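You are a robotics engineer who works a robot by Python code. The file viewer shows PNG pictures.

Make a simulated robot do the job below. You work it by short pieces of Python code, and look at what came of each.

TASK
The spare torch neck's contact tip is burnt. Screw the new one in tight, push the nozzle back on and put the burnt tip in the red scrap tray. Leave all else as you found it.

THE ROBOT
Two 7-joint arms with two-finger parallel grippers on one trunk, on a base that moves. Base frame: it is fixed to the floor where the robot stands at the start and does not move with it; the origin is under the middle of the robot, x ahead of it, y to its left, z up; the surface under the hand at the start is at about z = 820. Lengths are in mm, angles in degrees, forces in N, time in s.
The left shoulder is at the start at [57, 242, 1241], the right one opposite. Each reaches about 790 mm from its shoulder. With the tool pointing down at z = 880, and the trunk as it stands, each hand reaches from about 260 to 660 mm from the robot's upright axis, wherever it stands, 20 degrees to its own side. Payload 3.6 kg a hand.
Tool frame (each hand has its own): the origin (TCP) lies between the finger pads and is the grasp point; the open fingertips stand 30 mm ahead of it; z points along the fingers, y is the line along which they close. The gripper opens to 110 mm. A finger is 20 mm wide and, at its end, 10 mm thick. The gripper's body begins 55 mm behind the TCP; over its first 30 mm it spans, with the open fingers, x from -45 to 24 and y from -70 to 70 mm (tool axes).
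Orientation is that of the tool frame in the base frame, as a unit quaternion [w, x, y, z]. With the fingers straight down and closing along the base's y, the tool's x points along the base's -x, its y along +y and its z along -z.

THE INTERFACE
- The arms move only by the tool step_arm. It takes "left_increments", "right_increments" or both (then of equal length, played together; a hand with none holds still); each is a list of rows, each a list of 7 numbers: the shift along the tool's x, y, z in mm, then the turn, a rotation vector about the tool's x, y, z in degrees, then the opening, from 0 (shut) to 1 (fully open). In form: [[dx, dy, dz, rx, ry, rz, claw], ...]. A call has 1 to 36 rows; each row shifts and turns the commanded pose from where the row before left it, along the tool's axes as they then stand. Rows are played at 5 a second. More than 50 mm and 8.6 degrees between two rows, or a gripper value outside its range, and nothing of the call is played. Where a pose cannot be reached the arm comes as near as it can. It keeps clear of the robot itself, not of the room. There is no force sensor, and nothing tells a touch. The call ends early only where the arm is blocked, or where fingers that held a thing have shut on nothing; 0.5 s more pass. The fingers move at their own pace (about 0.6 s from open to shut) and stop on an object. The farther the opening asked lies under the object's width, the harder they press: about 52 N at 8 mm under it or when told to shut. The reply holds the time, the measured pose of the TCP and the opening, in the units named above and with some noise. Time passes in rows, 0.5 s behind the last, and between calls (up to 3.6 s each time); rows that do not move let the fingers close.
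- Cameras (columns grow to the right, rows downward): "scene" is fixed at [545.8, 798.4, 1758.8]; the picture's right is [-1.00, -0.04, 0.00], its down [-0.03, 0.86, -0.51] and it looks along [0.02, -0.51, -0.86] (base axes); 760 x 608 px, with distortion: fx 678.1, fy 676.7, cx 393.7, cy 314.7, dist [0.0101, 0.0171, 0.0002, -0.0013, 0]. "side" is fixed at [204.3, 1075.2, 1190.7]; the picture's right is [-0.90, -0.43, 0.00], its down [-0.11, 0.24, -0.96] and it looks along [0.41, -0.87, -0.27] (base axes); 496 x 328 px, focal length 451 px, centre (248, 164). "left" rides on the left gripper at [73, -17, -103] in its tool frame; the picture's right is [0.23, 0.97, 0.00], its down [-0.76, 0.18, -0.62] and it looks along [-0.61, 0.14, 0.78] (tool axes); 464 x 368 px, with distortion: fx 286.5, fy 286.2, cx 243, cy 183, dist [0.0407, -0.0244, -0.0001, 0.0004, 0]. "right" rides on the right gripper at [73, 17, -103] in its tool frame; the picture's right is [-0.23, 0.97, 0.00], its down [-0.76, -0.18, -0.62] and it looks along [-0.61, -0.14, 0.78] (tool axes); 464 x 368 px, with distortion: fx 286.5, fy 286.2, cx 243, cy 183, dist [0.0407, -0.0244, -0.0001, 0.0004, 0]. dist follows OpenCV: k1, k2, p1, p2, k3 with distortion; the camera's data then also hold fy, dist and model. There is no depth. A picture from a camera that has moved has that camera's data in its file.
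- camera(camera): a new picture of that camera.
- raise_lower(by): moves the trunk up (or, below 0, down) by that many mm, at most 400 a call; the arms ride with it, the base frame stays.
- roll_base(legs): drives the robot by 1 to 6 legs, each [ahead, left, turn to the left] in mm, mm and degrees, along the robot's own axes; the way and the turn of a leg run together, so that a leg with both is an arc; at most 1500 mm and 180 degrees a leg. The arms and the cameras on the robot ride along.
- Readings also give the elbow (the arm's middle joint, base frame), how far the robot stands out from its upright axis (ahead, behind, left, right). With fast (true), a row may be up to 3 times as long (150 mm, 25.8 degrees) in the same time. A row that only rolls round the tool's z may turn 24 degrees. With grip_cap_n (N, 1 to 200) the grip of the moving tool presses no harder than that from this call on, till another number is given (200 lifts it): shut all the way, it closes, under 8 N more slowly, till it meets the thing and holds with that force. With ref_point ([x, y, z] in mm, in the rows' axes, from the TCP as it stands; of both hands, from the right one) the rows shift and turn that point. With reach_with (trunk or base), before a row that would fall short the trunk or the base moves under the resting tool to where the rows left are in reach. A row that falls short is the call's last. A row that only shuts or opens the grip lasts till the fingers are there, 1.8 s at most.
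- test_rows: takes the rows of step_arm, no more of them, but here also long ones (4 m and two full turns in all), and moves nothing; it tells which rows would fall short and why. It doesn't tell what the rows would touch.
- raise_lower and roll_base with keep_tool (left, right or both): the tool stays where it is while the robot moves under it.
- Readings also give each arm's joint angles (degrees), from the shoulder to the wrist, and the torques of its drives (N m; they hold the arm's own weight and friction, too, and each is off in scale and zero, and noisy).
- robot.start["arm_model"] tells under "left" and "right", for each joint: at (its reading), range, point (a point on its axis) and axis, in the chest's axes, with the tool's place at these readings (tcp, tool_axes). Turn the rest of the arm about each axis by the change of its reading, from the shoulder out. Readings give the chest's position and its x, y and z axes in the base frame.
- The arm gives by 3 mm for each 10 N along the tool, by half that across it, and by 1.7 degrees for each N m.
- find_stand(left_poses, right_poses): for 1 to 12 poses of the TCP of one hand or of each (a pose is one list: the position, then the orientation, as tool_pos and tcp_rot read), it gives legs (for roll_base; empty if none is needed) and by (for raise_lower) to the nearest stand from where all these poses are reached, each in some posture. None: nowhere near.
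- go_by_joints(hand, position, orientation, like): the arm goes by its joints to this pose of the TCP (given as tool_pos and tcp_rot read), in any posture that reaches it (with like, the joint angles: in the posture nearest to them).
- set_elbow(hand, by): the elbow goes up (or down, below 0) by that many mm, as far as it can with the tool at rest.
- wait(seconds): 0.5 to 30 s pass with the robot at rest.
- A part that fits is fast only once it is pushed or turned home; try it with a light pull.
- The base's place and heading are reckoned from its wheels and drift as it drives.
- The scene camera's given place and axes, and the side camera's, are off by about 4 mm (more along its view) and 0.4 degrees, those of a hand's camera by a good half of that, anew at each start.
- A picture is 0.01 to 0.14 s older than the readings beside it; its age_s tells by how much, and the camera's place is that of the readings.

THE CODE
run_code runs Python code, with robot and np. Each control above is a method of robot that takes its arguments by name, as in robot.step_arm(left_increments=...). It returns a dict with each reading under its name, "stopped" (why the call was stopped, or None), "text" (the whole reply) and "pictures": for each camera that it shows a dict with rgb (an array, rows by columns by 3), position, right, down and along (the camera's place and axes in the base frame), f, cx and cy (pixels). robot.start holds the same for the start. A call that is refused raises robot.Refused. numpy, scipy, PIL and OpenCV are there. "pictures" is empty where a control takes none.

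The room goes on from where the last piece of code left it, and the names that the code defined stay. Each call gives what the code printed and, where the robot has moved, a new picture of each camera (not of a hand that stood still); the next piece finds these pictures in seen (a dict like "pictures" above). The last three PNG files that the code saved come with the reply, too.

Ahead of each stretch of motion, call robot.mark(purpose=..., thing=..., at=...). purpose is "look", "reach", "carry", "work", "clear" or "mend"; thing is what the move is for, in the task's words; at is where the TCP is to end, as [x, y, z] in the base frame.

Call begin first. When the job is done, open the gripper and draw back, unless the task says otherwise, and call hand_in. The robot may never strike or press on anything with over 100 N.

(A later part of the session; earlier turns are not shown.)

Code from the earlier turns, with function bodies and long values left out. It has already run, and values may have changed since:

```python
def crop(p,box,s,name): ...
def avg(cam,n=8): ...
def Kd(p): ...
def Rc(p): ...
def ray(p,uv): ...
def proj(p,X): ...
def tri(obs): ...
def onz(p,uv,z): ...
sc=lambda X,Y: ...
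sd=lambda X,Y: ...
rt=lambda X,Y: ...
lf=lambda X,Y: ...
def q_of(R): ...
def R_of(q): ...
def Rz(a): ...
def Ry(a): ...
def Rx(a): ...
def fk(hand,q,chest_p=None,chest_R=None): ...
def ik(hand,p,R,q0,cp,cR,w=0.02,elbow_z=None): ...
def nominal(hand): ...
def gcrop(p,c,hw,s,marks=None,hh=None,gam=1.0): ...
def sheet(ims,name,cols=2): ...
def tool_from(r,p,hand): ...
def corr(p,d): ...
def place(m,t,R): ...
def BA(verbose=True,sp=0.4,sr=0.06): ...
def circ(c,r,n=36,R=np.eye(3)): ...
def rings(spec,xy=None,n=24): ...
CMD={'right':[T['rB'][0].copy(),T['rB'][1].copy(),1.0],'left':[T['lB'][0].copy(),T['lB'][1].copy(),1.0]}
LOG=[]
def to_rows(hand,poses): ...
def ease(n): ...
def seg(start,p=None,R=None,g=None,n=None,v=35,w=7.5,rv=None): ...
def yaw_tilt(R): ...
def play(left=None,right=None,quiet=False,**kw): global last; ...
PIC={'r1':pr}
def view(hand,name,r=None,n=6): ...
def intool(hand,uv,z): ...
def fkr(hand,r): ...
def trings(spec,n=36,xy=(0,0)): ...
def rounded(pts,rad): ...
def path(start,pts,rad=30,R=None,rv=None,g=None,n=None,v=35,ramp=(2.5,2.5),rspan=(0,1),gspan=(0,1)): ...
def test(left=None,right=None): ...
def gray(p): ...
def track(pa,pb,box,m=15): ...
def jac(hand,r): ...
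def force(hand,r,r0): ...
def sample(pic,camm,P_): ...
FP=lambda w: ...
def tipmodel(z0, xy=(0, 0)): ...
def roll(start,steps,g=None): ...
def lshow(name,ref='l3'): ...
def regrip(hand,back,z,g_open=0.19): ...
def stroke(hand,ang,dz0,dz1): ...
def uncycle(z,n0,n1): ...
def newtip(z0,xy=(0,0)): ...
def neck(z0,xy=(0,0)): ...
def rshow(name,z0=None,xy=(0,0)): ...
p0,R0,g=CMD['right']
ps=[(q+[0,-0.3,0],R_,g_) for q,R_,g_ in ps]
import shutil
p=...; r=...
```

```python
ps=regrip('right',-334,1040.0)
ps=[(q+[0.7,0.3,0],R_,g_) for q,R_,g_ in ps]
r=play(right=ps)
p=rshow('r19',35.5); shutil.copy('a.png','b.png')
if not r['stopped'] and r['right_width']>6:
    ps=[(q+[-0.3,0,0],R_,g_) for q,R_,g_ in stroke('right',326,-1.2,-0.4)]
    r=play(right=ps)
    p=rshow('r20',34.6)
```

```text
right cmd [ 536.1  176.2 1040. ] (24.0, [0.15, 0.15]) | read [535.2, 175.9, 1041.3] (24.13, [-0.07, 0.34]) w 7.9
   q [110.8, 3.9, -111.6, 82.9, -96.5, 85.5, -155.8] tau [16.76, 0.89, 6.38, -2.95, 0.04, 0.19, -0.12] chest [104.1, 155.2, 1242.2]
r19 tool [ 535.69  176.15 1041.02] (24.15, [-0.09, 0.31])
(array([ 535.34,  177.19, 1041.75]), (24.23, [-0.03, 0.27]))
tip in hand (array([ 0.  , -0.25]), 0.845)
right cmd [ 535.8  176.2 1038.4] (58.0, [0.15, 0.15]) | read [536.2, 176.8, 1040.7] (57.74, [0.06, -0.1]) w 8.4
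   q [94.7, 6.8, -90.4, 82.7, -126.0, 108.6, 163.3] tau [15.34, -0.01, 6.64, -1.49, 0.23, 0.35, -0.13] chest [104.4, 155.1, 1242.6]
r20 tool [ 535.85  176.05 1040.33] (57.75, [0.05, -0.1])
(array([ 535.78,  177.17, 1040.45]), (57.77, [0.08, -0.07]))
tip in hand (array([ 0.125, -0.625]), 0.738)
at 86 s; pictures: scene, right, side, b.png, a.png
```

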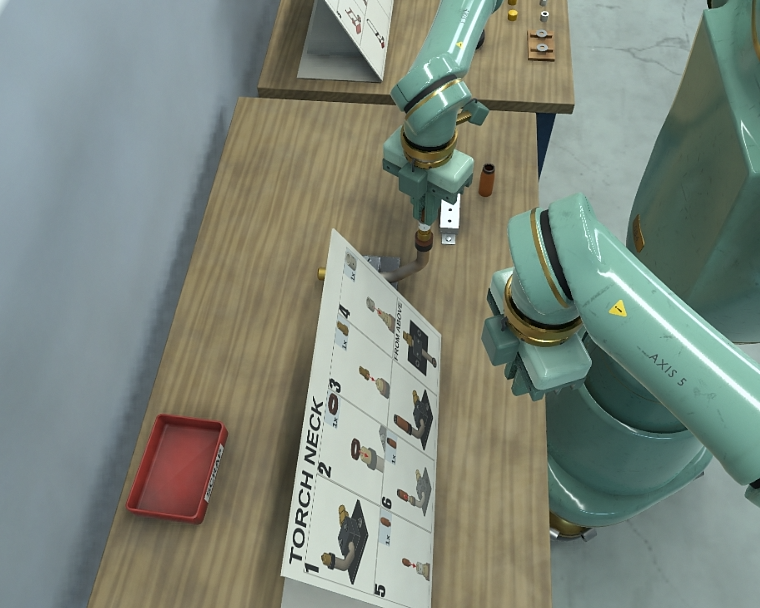

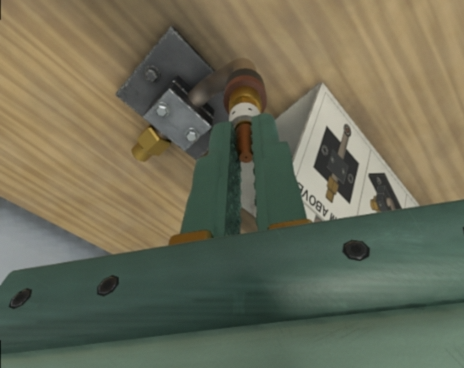

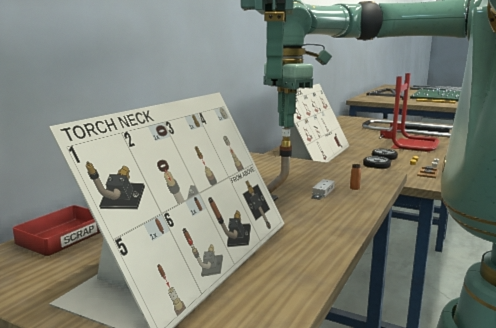

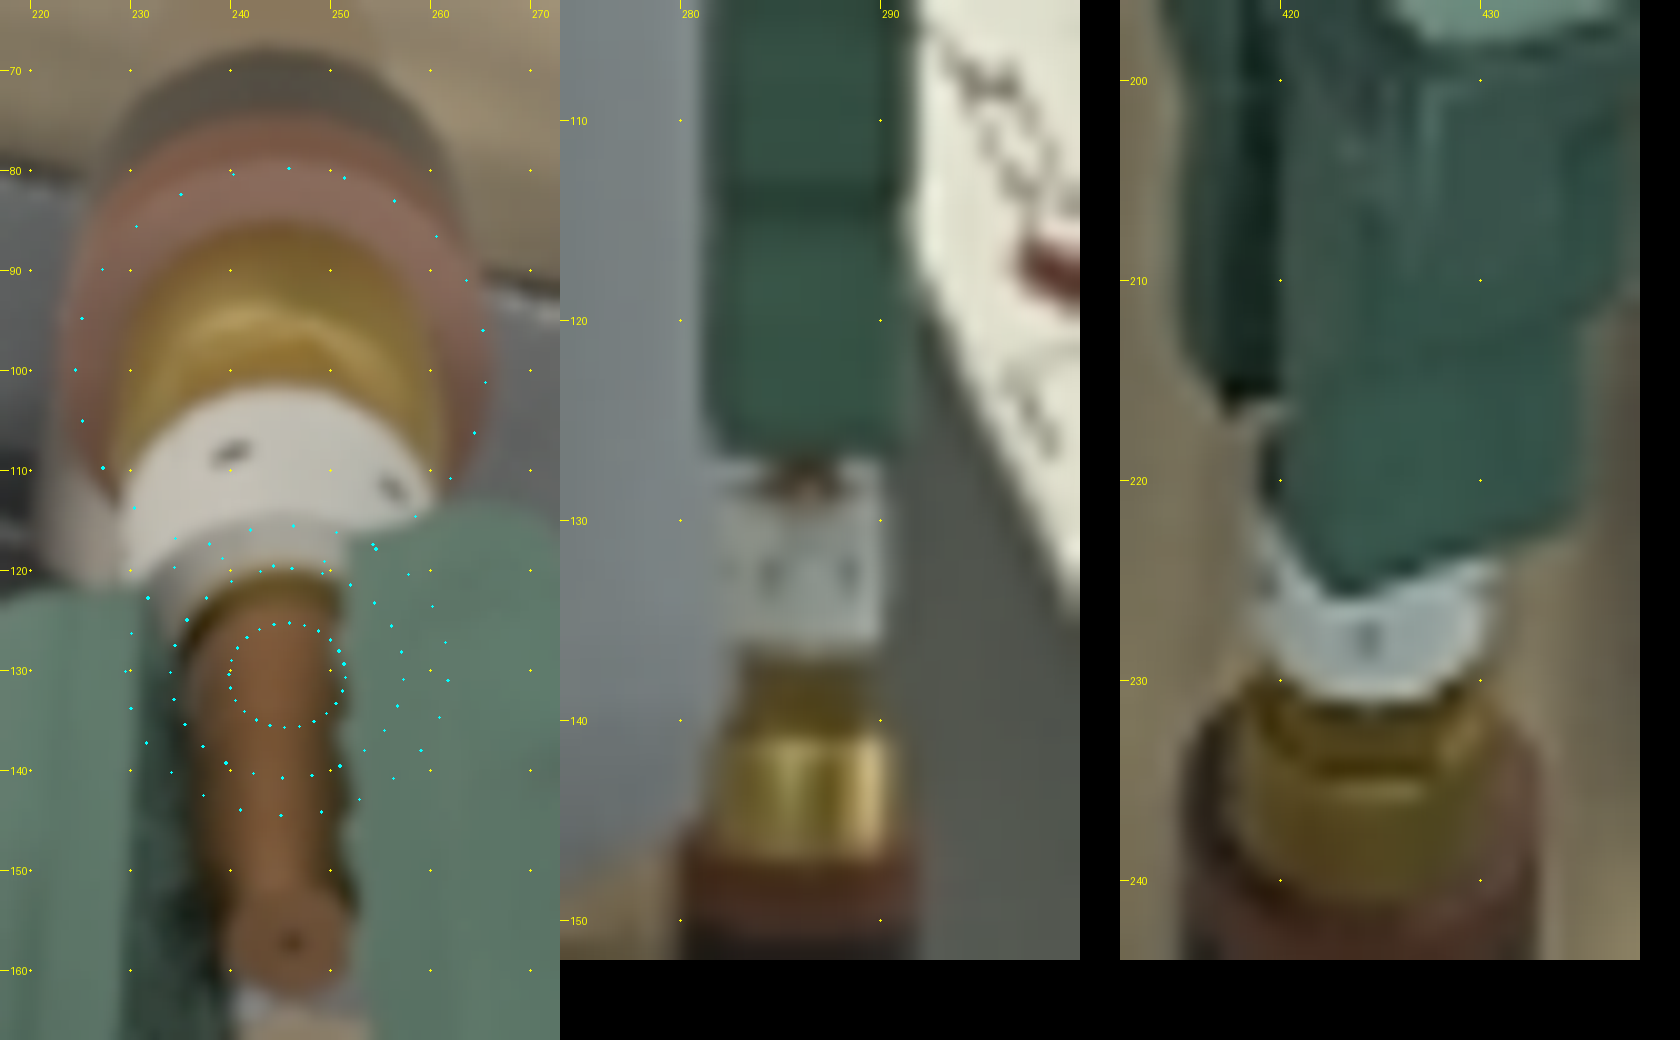

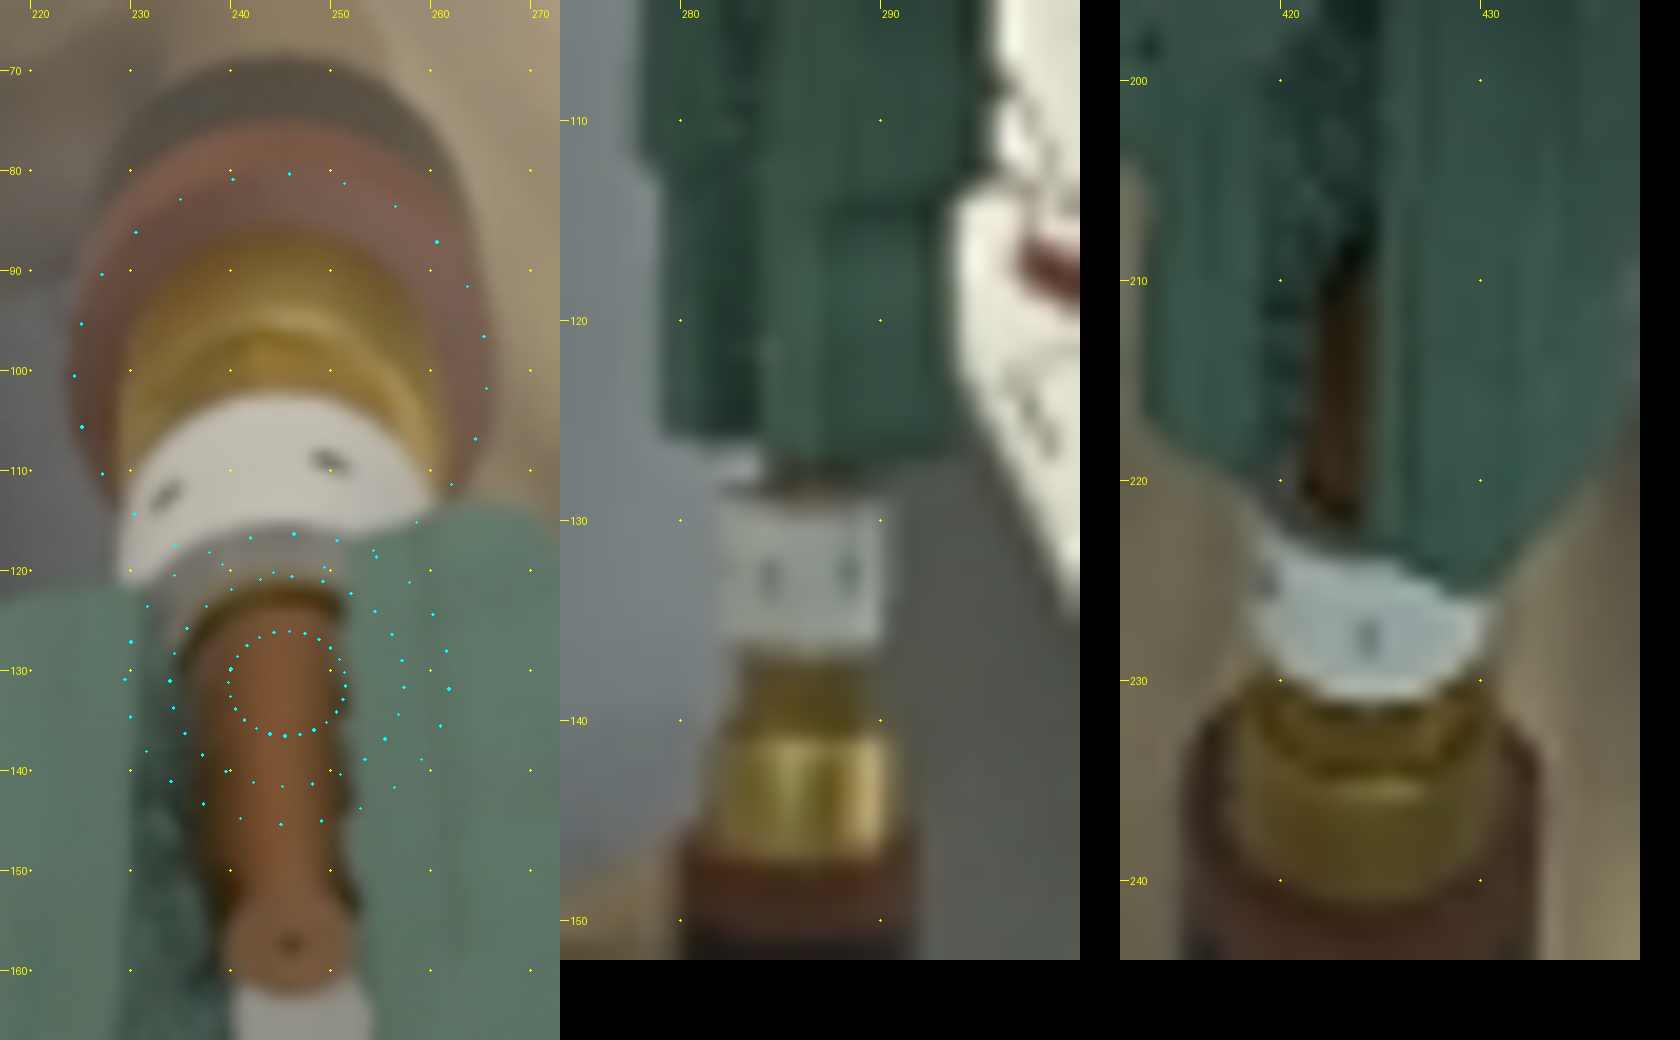

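```python
ps=regrip('right',-326,1038.8)
ps=[(q+[0.3,0.0,0],R_,g_) for q,R_,g_ in ps]
r=play(right=ps)
p=rshow('r21',34.6); shutil.copy('a.png','b.png')
turned=0
if not r['stopped'] and r['right_width']>6:
    ps=[(q+[-0.3,0,0],R_,g_) for q,R_,g_ in stroke('right',110,-0.6,0)]
    r=play(right=ps); turned=110
    while not r['stopped'] and r['right_joint torques'][6]<-0.04 and turned<290:
        r=play(right=roll(CMD['right'],[18,18,18])); turned+=54
    print('turned',turned)
    p=rshow('r22',34.2)
```

```text
right cmd [ 536.1  176.2 1038.8] (24.0, [0.15, 0.15]) | read [536.5, 176.6, 1040.2] (24.13, [-0.05, 0.22]) w 8.4
   q [110.6, 3.8, -111.8, 82.8, -96.4, 85.3, -155.8] tau [18.09, 0.92, 7.0, -3.82, 0.01, -0.01, -0.23] chest [104.7, 155.2, 1242.5]
r21 tool [ 536.24  176.69 1040.16] (24.12, [-0.08, 0.21])
(array([ 535.05,  177.21, 1039.68]), (24.25, [-0.19, 0.23]))
tip in hand (array([0.125, 0.375]), 0.843)
right cmd [ 535.8  176.2 1038.2] (-86.0, [0.15, 0.15]) | read [534.2, 176.5, 1038.1] (-86.19, [0.17, -0.32]) w 8.4
   q [107.0, 4.8, -107.3, 82.7, -103.2, 90.2, -46.0] tau [16.34, 0.59, 6.89, -2.84, 0.04, 0.02, -0.21] chest [103.7, 154.6, 1242.8]
right cmd [ 535.8  176.2 1038.2] (-140.0, [0.15, 0.15]) | read [534.0, 176.5, 1038.0] (-140.27, [-0.11, -0.04]) w 8.4
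   q [105.0, 5.4, -104.6, 82.6, -106.7, 93.0, 7.2] tau [17.29, 0.4, 6.89, -3.1, -0.21, -0.15, -0.17] chest [103.8, 154.7, 1242.8]
right cmd [ 535.8  176.2 1038.2] (166.0, [0.15, 0.15]) | read [534.0, 176.7, 1037.9] (165.75, [0.0, -0.0]) w 8.4
   q [102.5, 6.0, -101.2, 82.7, -111.1, 96.4, 60.3] tau [17.0, 1.84, 6.86, -2.82, -0.32, 0.16, -0.14] chest [103.7, 155.0, 1242.8]
right cmd [ 535.8  176.2 1038.2] (112.0, [0.15, 0.15]) | read [534.2, 177.0, 1037.7] (112.02, [-0.1, 0.06]) w 8.4
   q [99.4, 6.4, -97.2, 82.5, -116.6, 100.9, 112.3] tau [17.09, 0.33, 7.17, -2.59, -0.2, -0.06, -0.22] chest [103.8, 154.7, 1242.8]
right cmd [ 535.8  176.2 1038.2] (58.0, [0.15, 0.15]) | read [534.5, 176.9, 1037.6] (57.74, [-0.11, 0.2]) w 8.4
   q [94.5, 6.9, -90.7, 82.6, -125.4, 107.8, 163.4] tau [18.25, 0.9, 7.73, -2.33, -0.4, 0.2, -0.08] chest [103.9, 155.1, 1242.9]
turned 326
r22 tool [ 535.51  176.85 1038.5 ] (57.77, [-0.16, 0.15])
(array([ 535.66,  177.26, 1037.67]), (57.87, [-0.21, 0.23]))
tip in hand (array([ 0.125, -0.25 ]), 0.72)
at 96 s; pictures: scene, side, b.png, a.png
```

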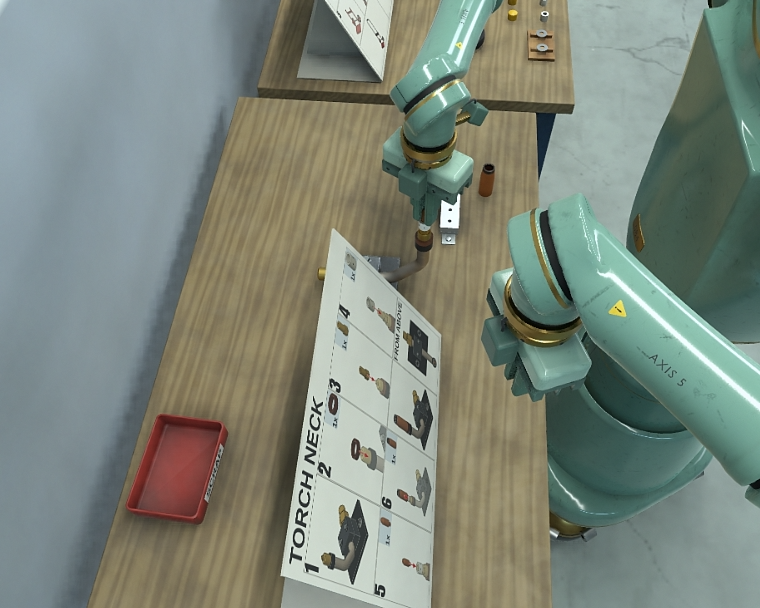

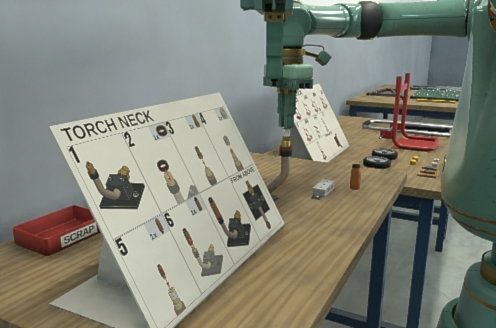

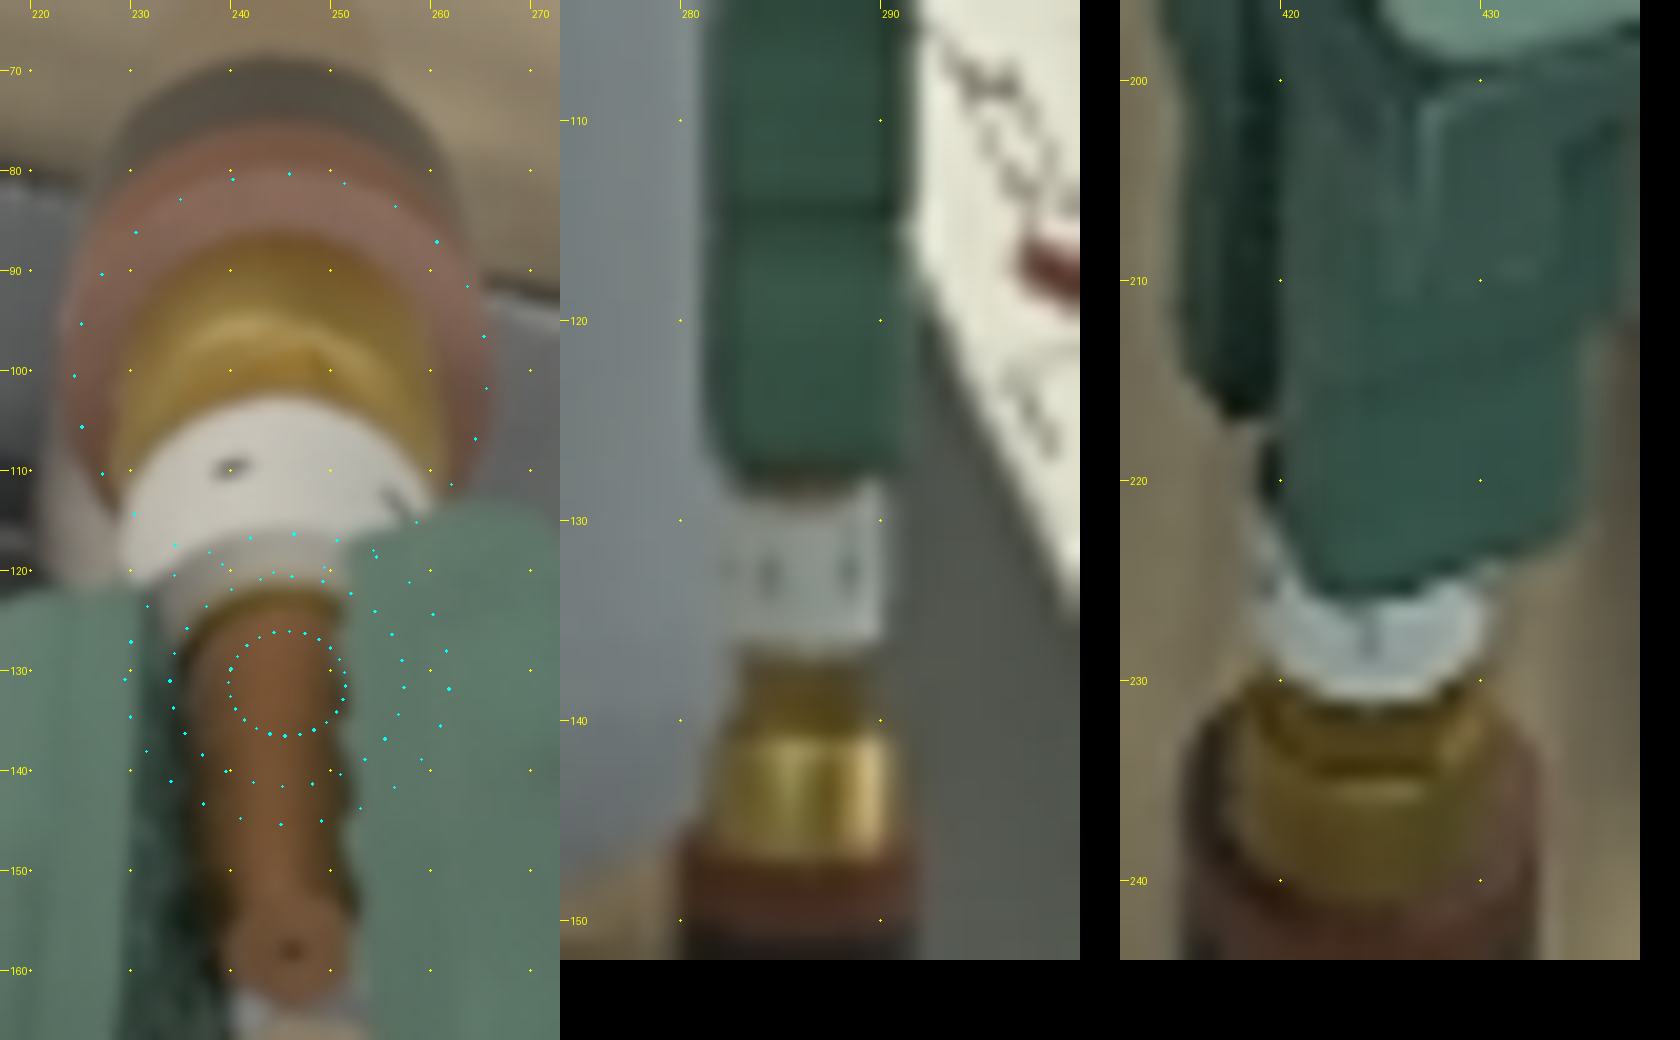

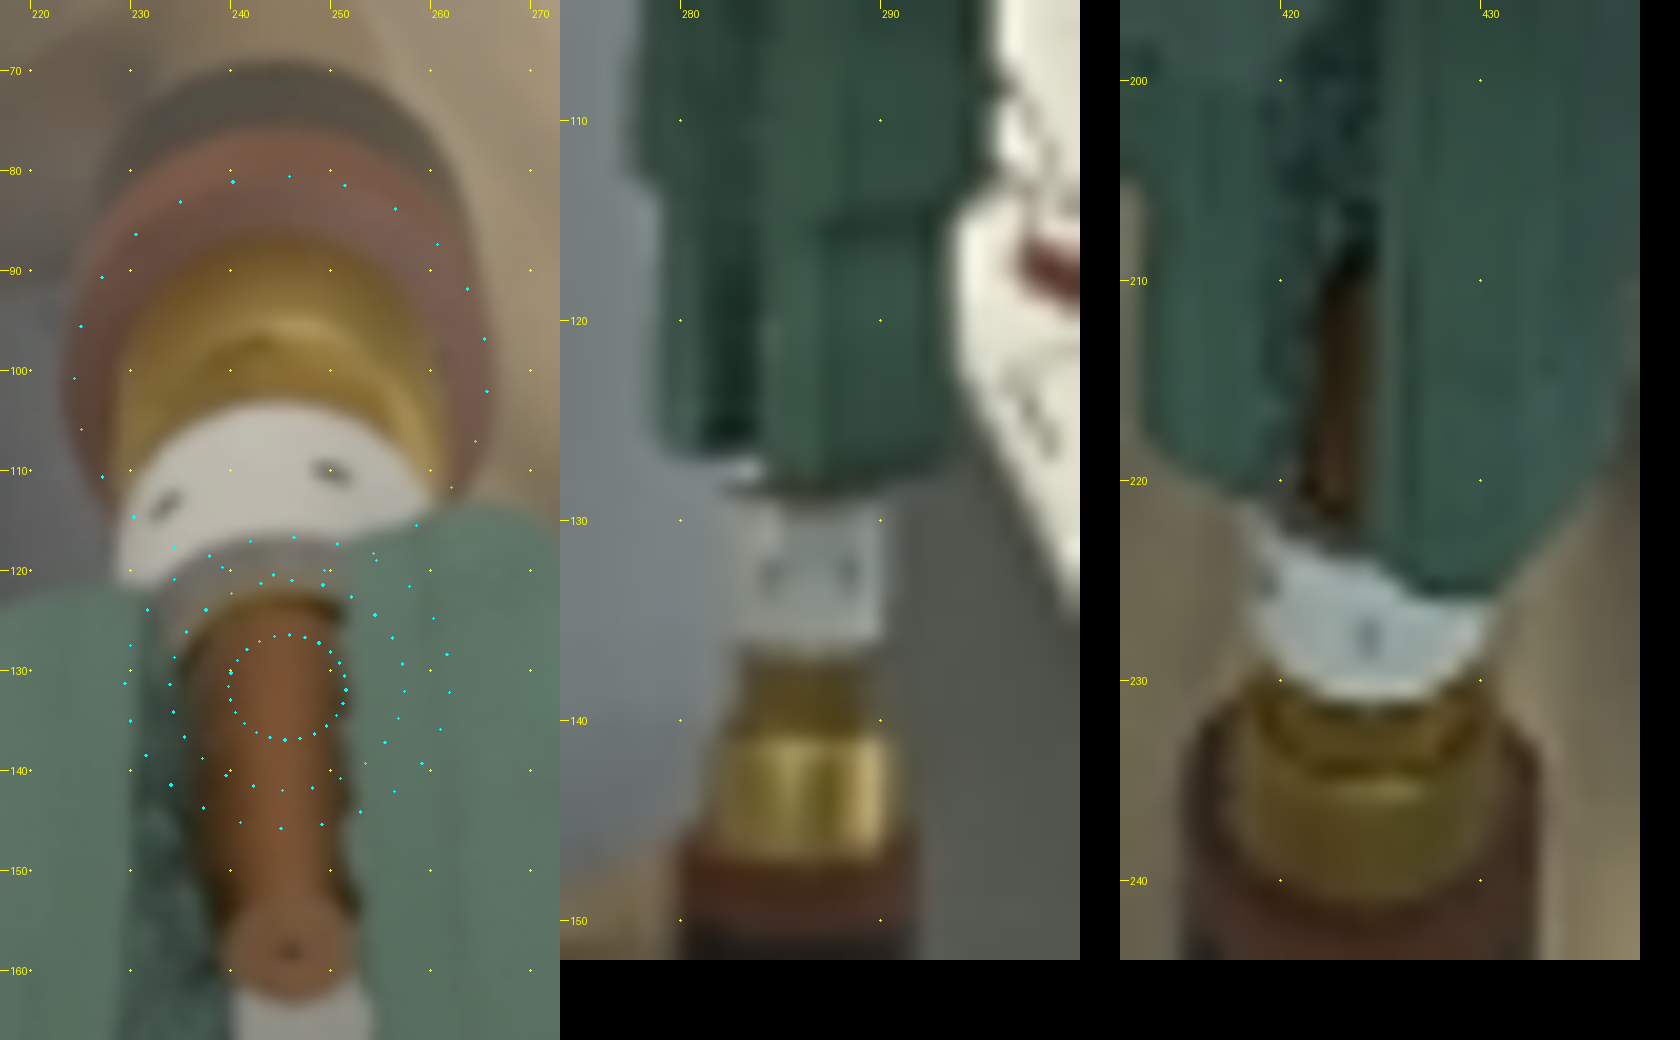

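```python
ps=regrip('right',-326,1039.0)
ps=[(q+[0.3,0.0,0],R_,g_) for q,R_,g_ in ps]
r=play(right=ps)
p=rshow('r23',34.6); shutil.copy('a.png','b.png')
turned=0
if not r['stopped'] and r['right_width']>6:
    ps=[(q+[-0.3,0,0],R_,g_) for q,R_,g_ in stroke('right',46,-0.5,0)]
    r=play(right=ps); turned=46
    while not r['stopped'] and r['right_joint torques'][6]<-0.0 and turned<150:
        r=play(right=roll(CMD['right'],[16,16,16])); turned+=48
    print('turned',turned)
    p=rshow('r24',34.2)
```

```text
right cmd [ 536.1  176.2 1039. ] (24.0, [0.15, 0.15]) | read [534.3, 176.6, 1038.5] (23.65, [0.07, 0.25]) w 8.4
   q [110.5, 3.8, -111.9, 82.8, -96.5, 85.0, -155.2] tau [16.95, 0.78, 6.66, -2.83, 0.18, 0.16, -0.12] chest [104.1, 154.7, 1242.9]
r23 tool [ 534.9   176.16 1039.58] (23.7, [0.04, 0.21])
(array([ 535.66,  177.24, 1038.87]), (23.8, [-0.03, 0.3]))
tip in hand (array([ 0.25, -0.25]), 0.842)
right cmd [ 535.8  176.2 1038.5] (-22.0, [0.15, 0.15]) | read [534.2, 176.6, 1038.4] (-22.26, [0.13, 0.09]) w 8.4
   q [109.8, 4.2, -110.9, 83.2, -98.3, 86.1, -108.9] tau [15.68, 0.79, 6.31, -2.65, 0.31, 0.54, -0.16] chest [104.1, 155.1, 1242.9]
right cmd [ 535.8  176.2 1038.5] (-70.0, [0.15, 0.15]) | read [534.1, 176.7, 1038.2] (-69.96, [0.19, -0.13]) w 8.4
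   q [108.6, 4.5, -108.7, 83.0, -101.1, 88.8, -61.8] tau [16.35, 0.44, 6.69, -2.2, 0.42, 0.22, -0.13] chest [104.7, 155.0, 1241.4]
right cmd [ 535.8  176.2 1038.5] (-118.0, [0.15, 0.15]) | read [534.3, 176.7, 1038.1] (-117.84, [-0.04, -0.16]) w 8.4
   q [107.0, 4.9, -106.7, 82.6, -103.5, 91.0, -14.8] tau [16.9, 0.77, 6.69, -3.3, -0.04, -0.01, 0.0] chest [104.3, 155.1, 1241.4]
turned 142
r24 tool [ 535.13  175.96 1038.8 ] (-117.82, [-0.06, -0.15])
(array([ 535.29,  177.31, 1039.76]), (-117.76, [-0.08, -0.1]))
tip in hand (array([-0.25 , -1.125]), 0.669)
at 104 s; pictures: scene, right, side, b.png, a.png
```

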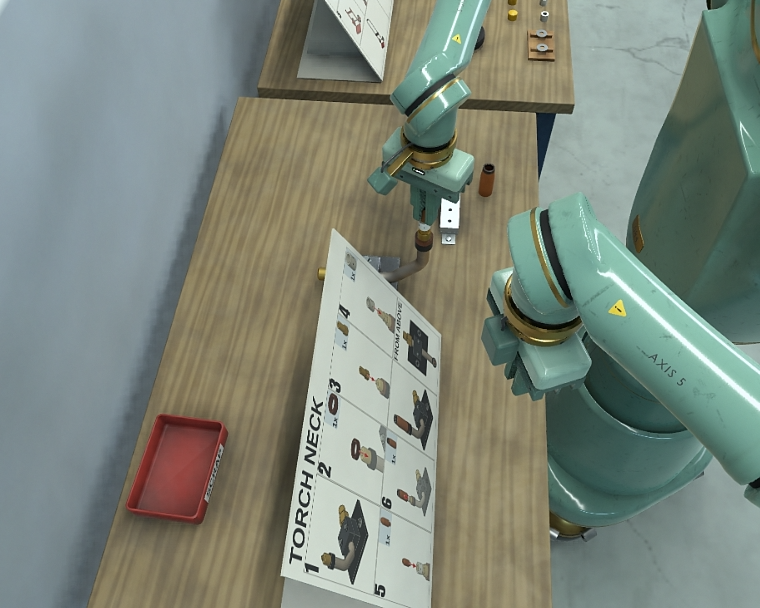

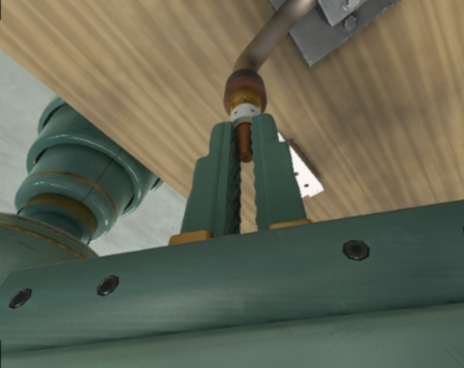

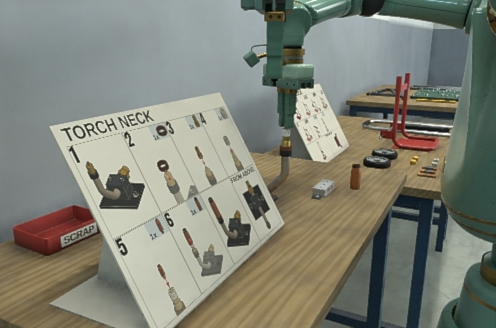

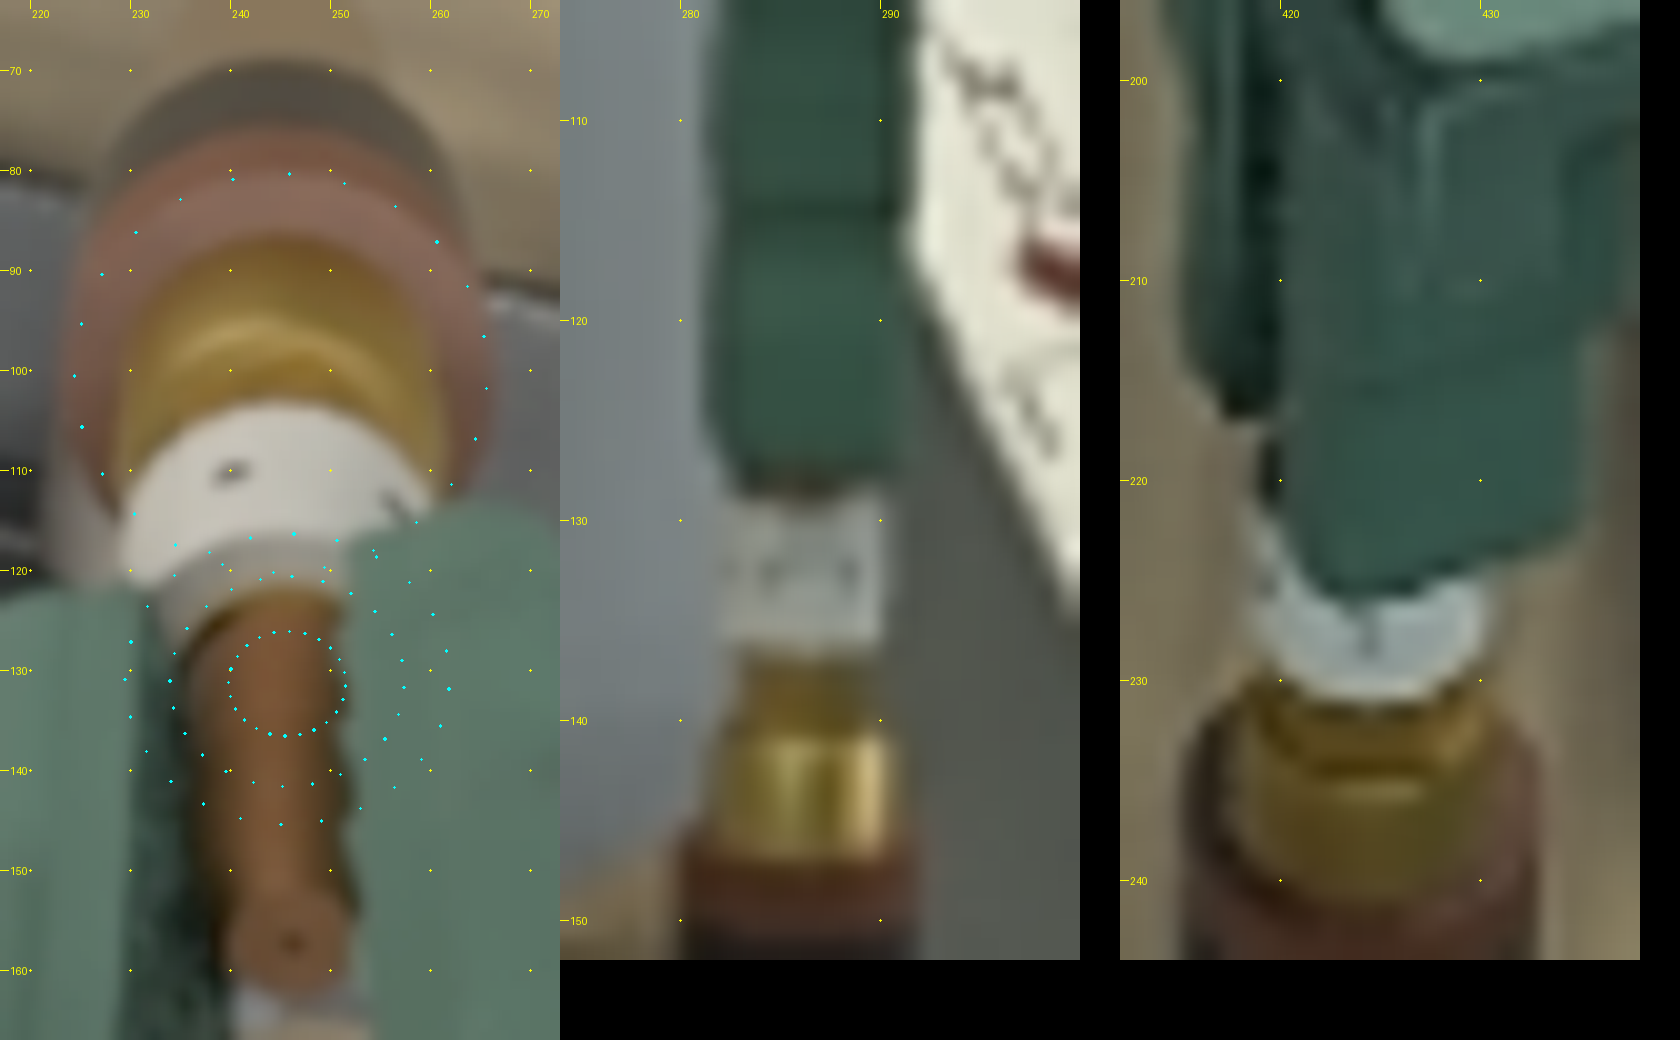

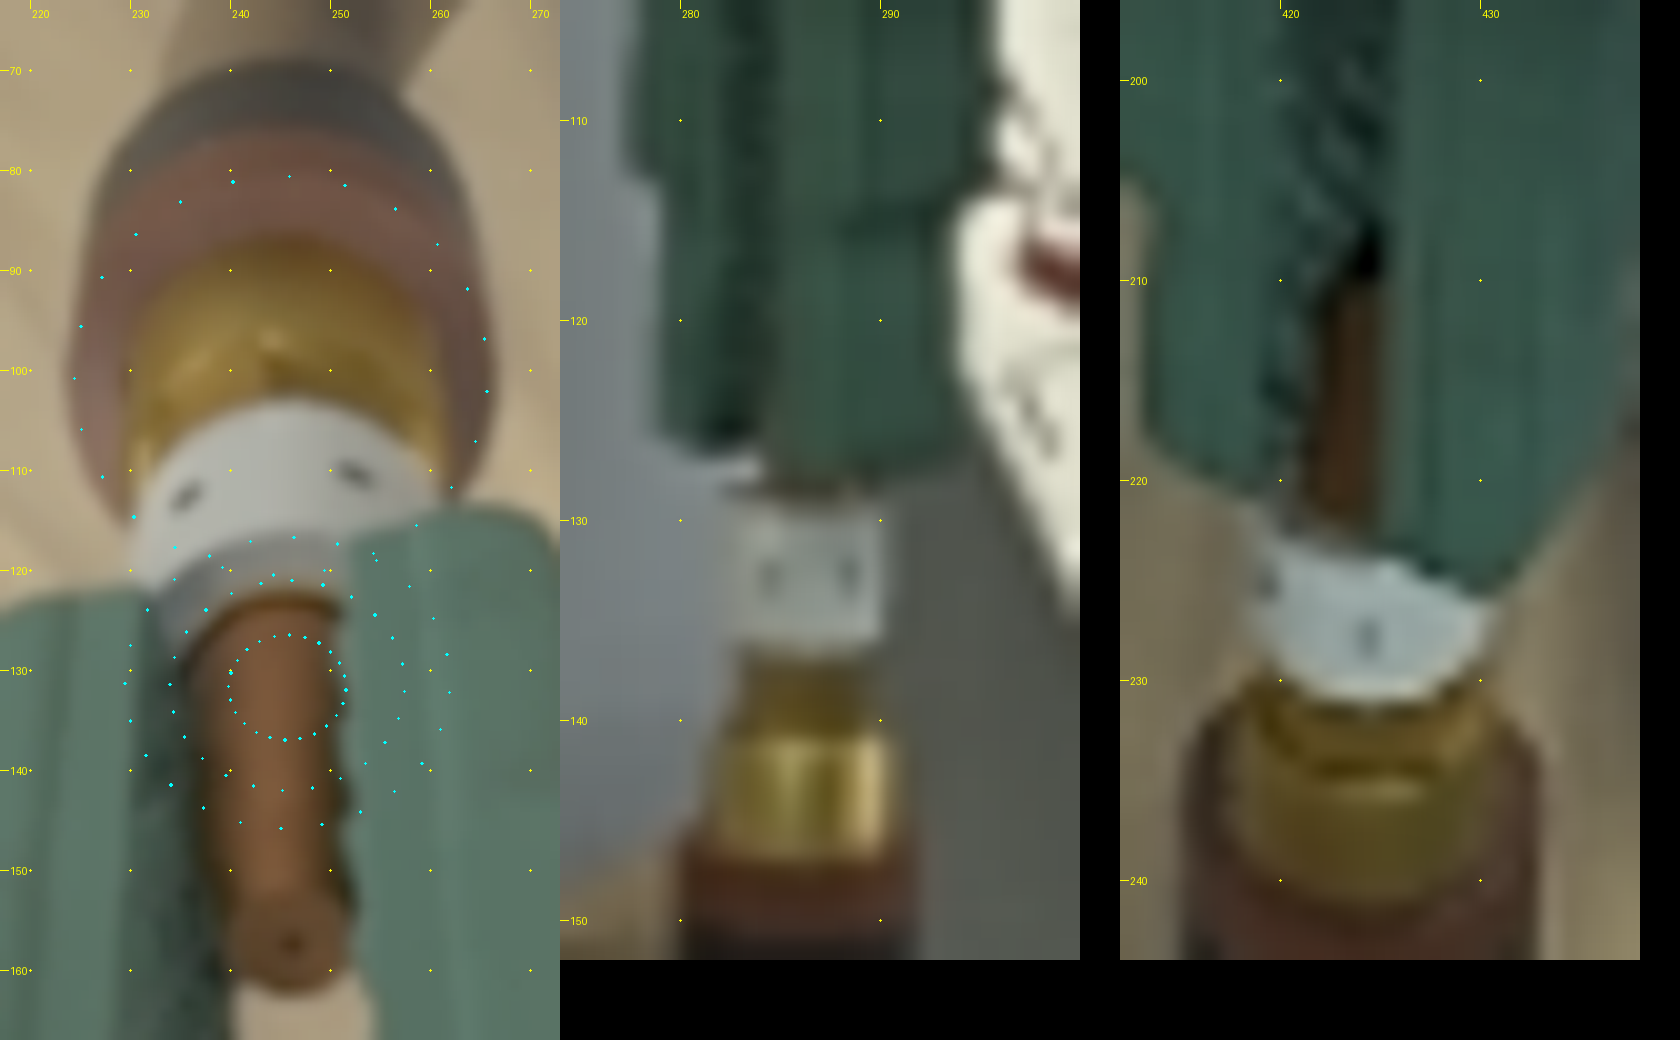

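```python
for i in range(2):
    r=play(right=roll(CMD['right'],[7.5,7.5])); turned+=15
    if r['stopped'] or r['right_joint torques'][6]>0.5: break
p=rshow('r25',34.2)
```

```text
right cmd [ 535.8  176.2 1038.5] (-133.0, [0.15, 0.15]) | read [535.6, 176.8, 1039.6] (-132.97, [-0.11, -0.05]) w 8.0
   q [106.5, 5.0, -106.0, 82.4, -104.4, 91.8, 0.1] tau [16.87, 0.74, 7.05, -3.07, -0.1, 0.08, -0.06] chest [104.4, 155.1, 1241.4]
right cmd [ 535.8  176.2 1038.5] (-148.0, [0.15, 0.15]) | read [535.4, 176.5, 1039.5] (-147.84, [-0.22, -0.06]) w 8.5
   q [105.9, 5.2, -105.2, 82.5, -105.4, 92.5, 14.7] tau [16.48, 0.95, 6.69, -2.61, 0.02, 0.15, 0.0] chest [104.4, 155.1, 1241.4]
r25 tool [ 535.97  176.78 1039.08] (-147.79, [-0.21, -0.05])
(array([ 535.56,  177.62, 1039.95]), (-147.69, [-0.12, -0.01]))
tip in hand (array([-0.625, -1.625]), 0.623)
at 106 s; pictures: scene, right, side, a.png
```

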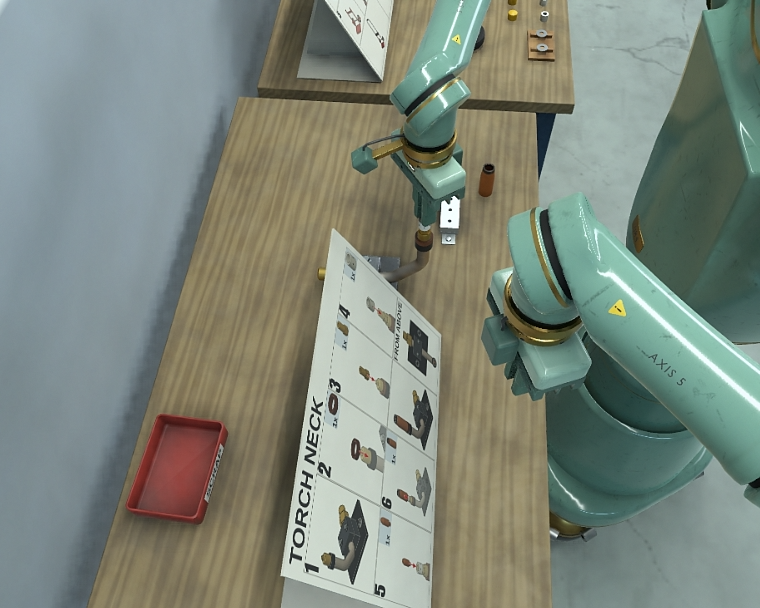

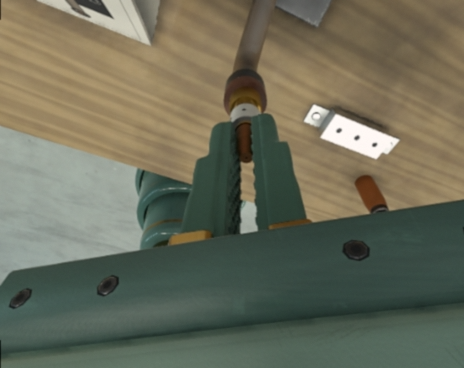

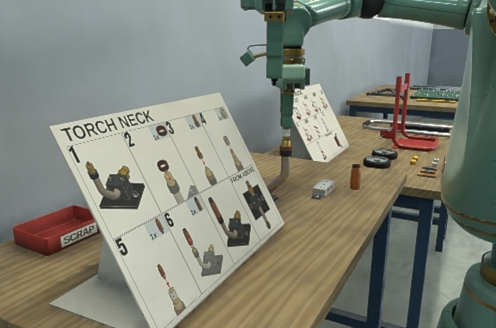

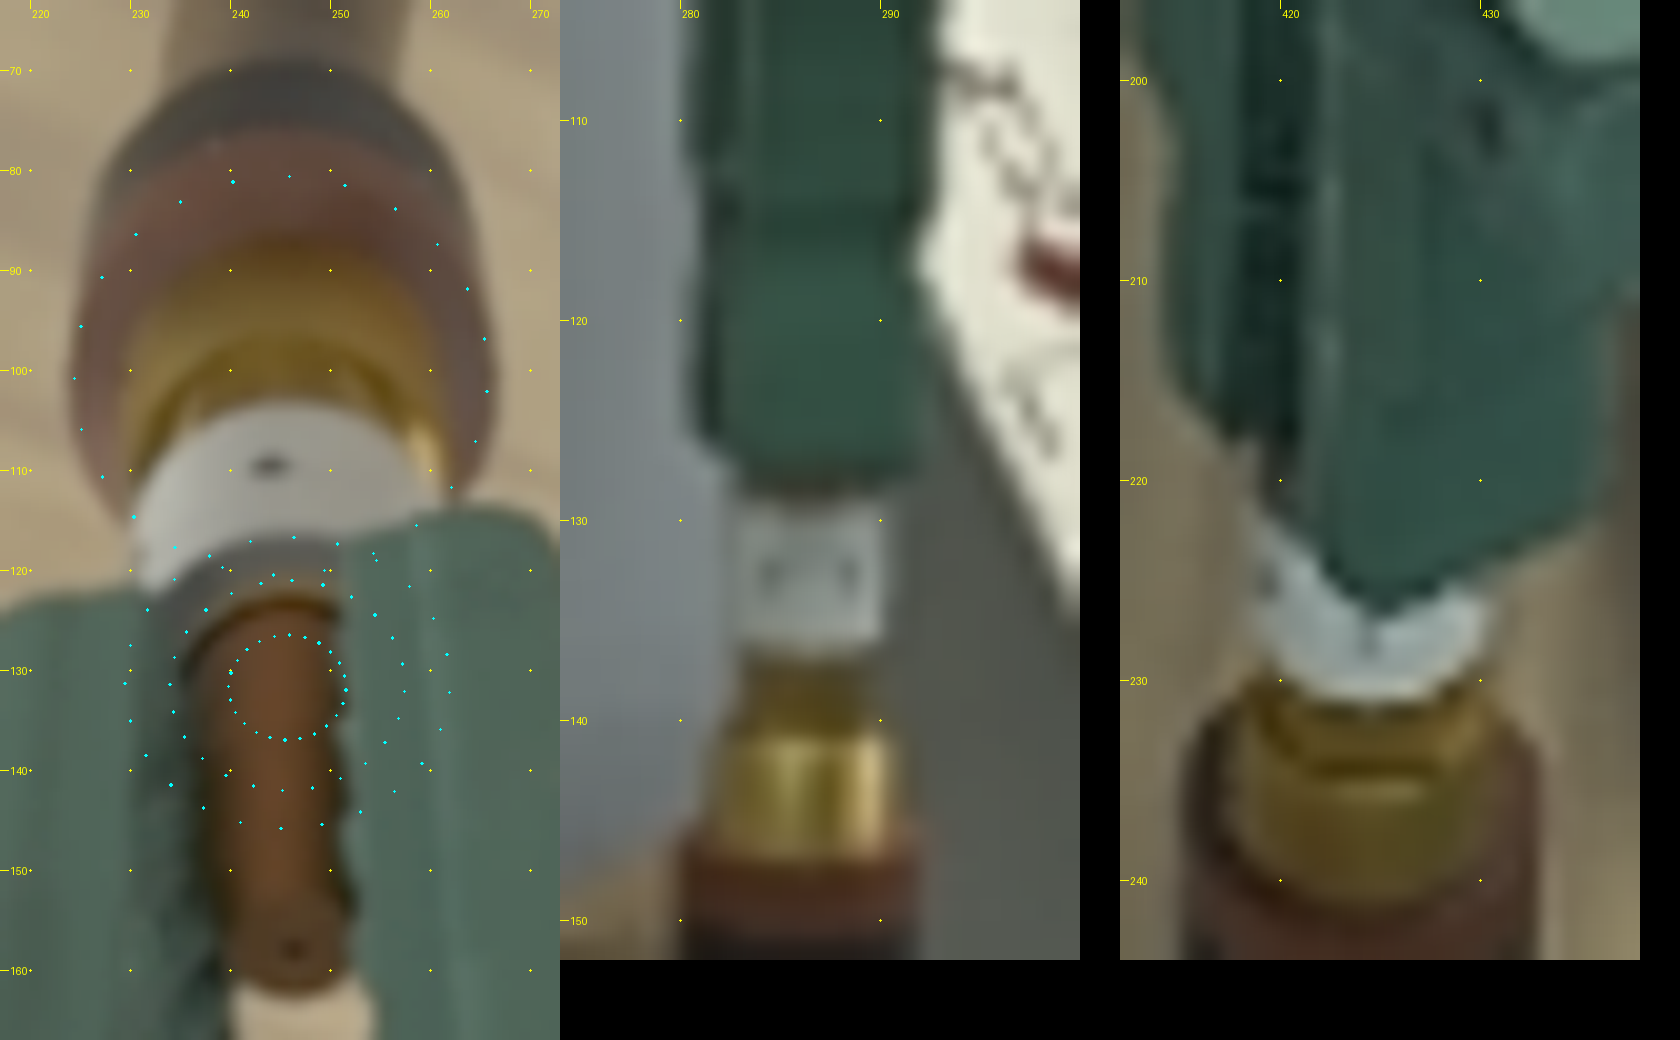

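```python
for i in range(3):
    r=play(right=roll(CMD['right'],[10,10,10])); turned+=30
    if r['stopped'] or r['right_joint torques'][6]>0.3: break
p=rshow('r26',34.2); print(turned)
```

```text
right cmd [ 535.8  176.2 1038.5] (-178.0, [0.15, 0.15]) | read [535.4, 176.9, 1039.9] (-178.05, [-0.0, 0.11]) w 8.5
   q [103.1, 6.0, -101.9, 83.0, -110.4, 95.8, 44.5] tau [17.88, 0.13, 7.73, -2.39, 0.19, 0.28, 0.04] chest [105.9, 155.4, 1243.2]
right cmd [ 535.8  176.2 1038.5] (152.0, [0.15, 0.15]) | read [536.5, 175.9, 1039.4] (152.23, [-0.03, -0.11]) w 8.5
   q [101.6, 6.2, -99.8, 82.7, -113.1, 98.2, 73.4] tau [18.11, 0.31, 8.34, -2.08, 0.27, 0.16, -0.05] chest [106.0, 155.2, 1243.2]
right cmd [ 535.8  176.2 1038.5] (122.0, [0.15, 0.15]) | read [536.3, 175.9, 1039.6] (122.1, [-0.04, 0.16]) w 8.5
   q [99.7, 6.6, -97.3, 82.8, -116.2, 100.6, 102.4] tau [18.75, 1.28, 7.32, -2.4, -0.23, 0.31, -0.11] chest [105.7, 155.6, 1243.2]
r26 tool [ 535.89  175.86 1039.16] (122.12, [-0.04, 0.12])
(array([ 535.15,  177.15, 1039.56]), (122.21, [-0.14, 0.18]))
tip in hand (array([-0.125,  0.   ]), 0.664)
262
at 109 s; pictures: scene, right, side, a.png
```

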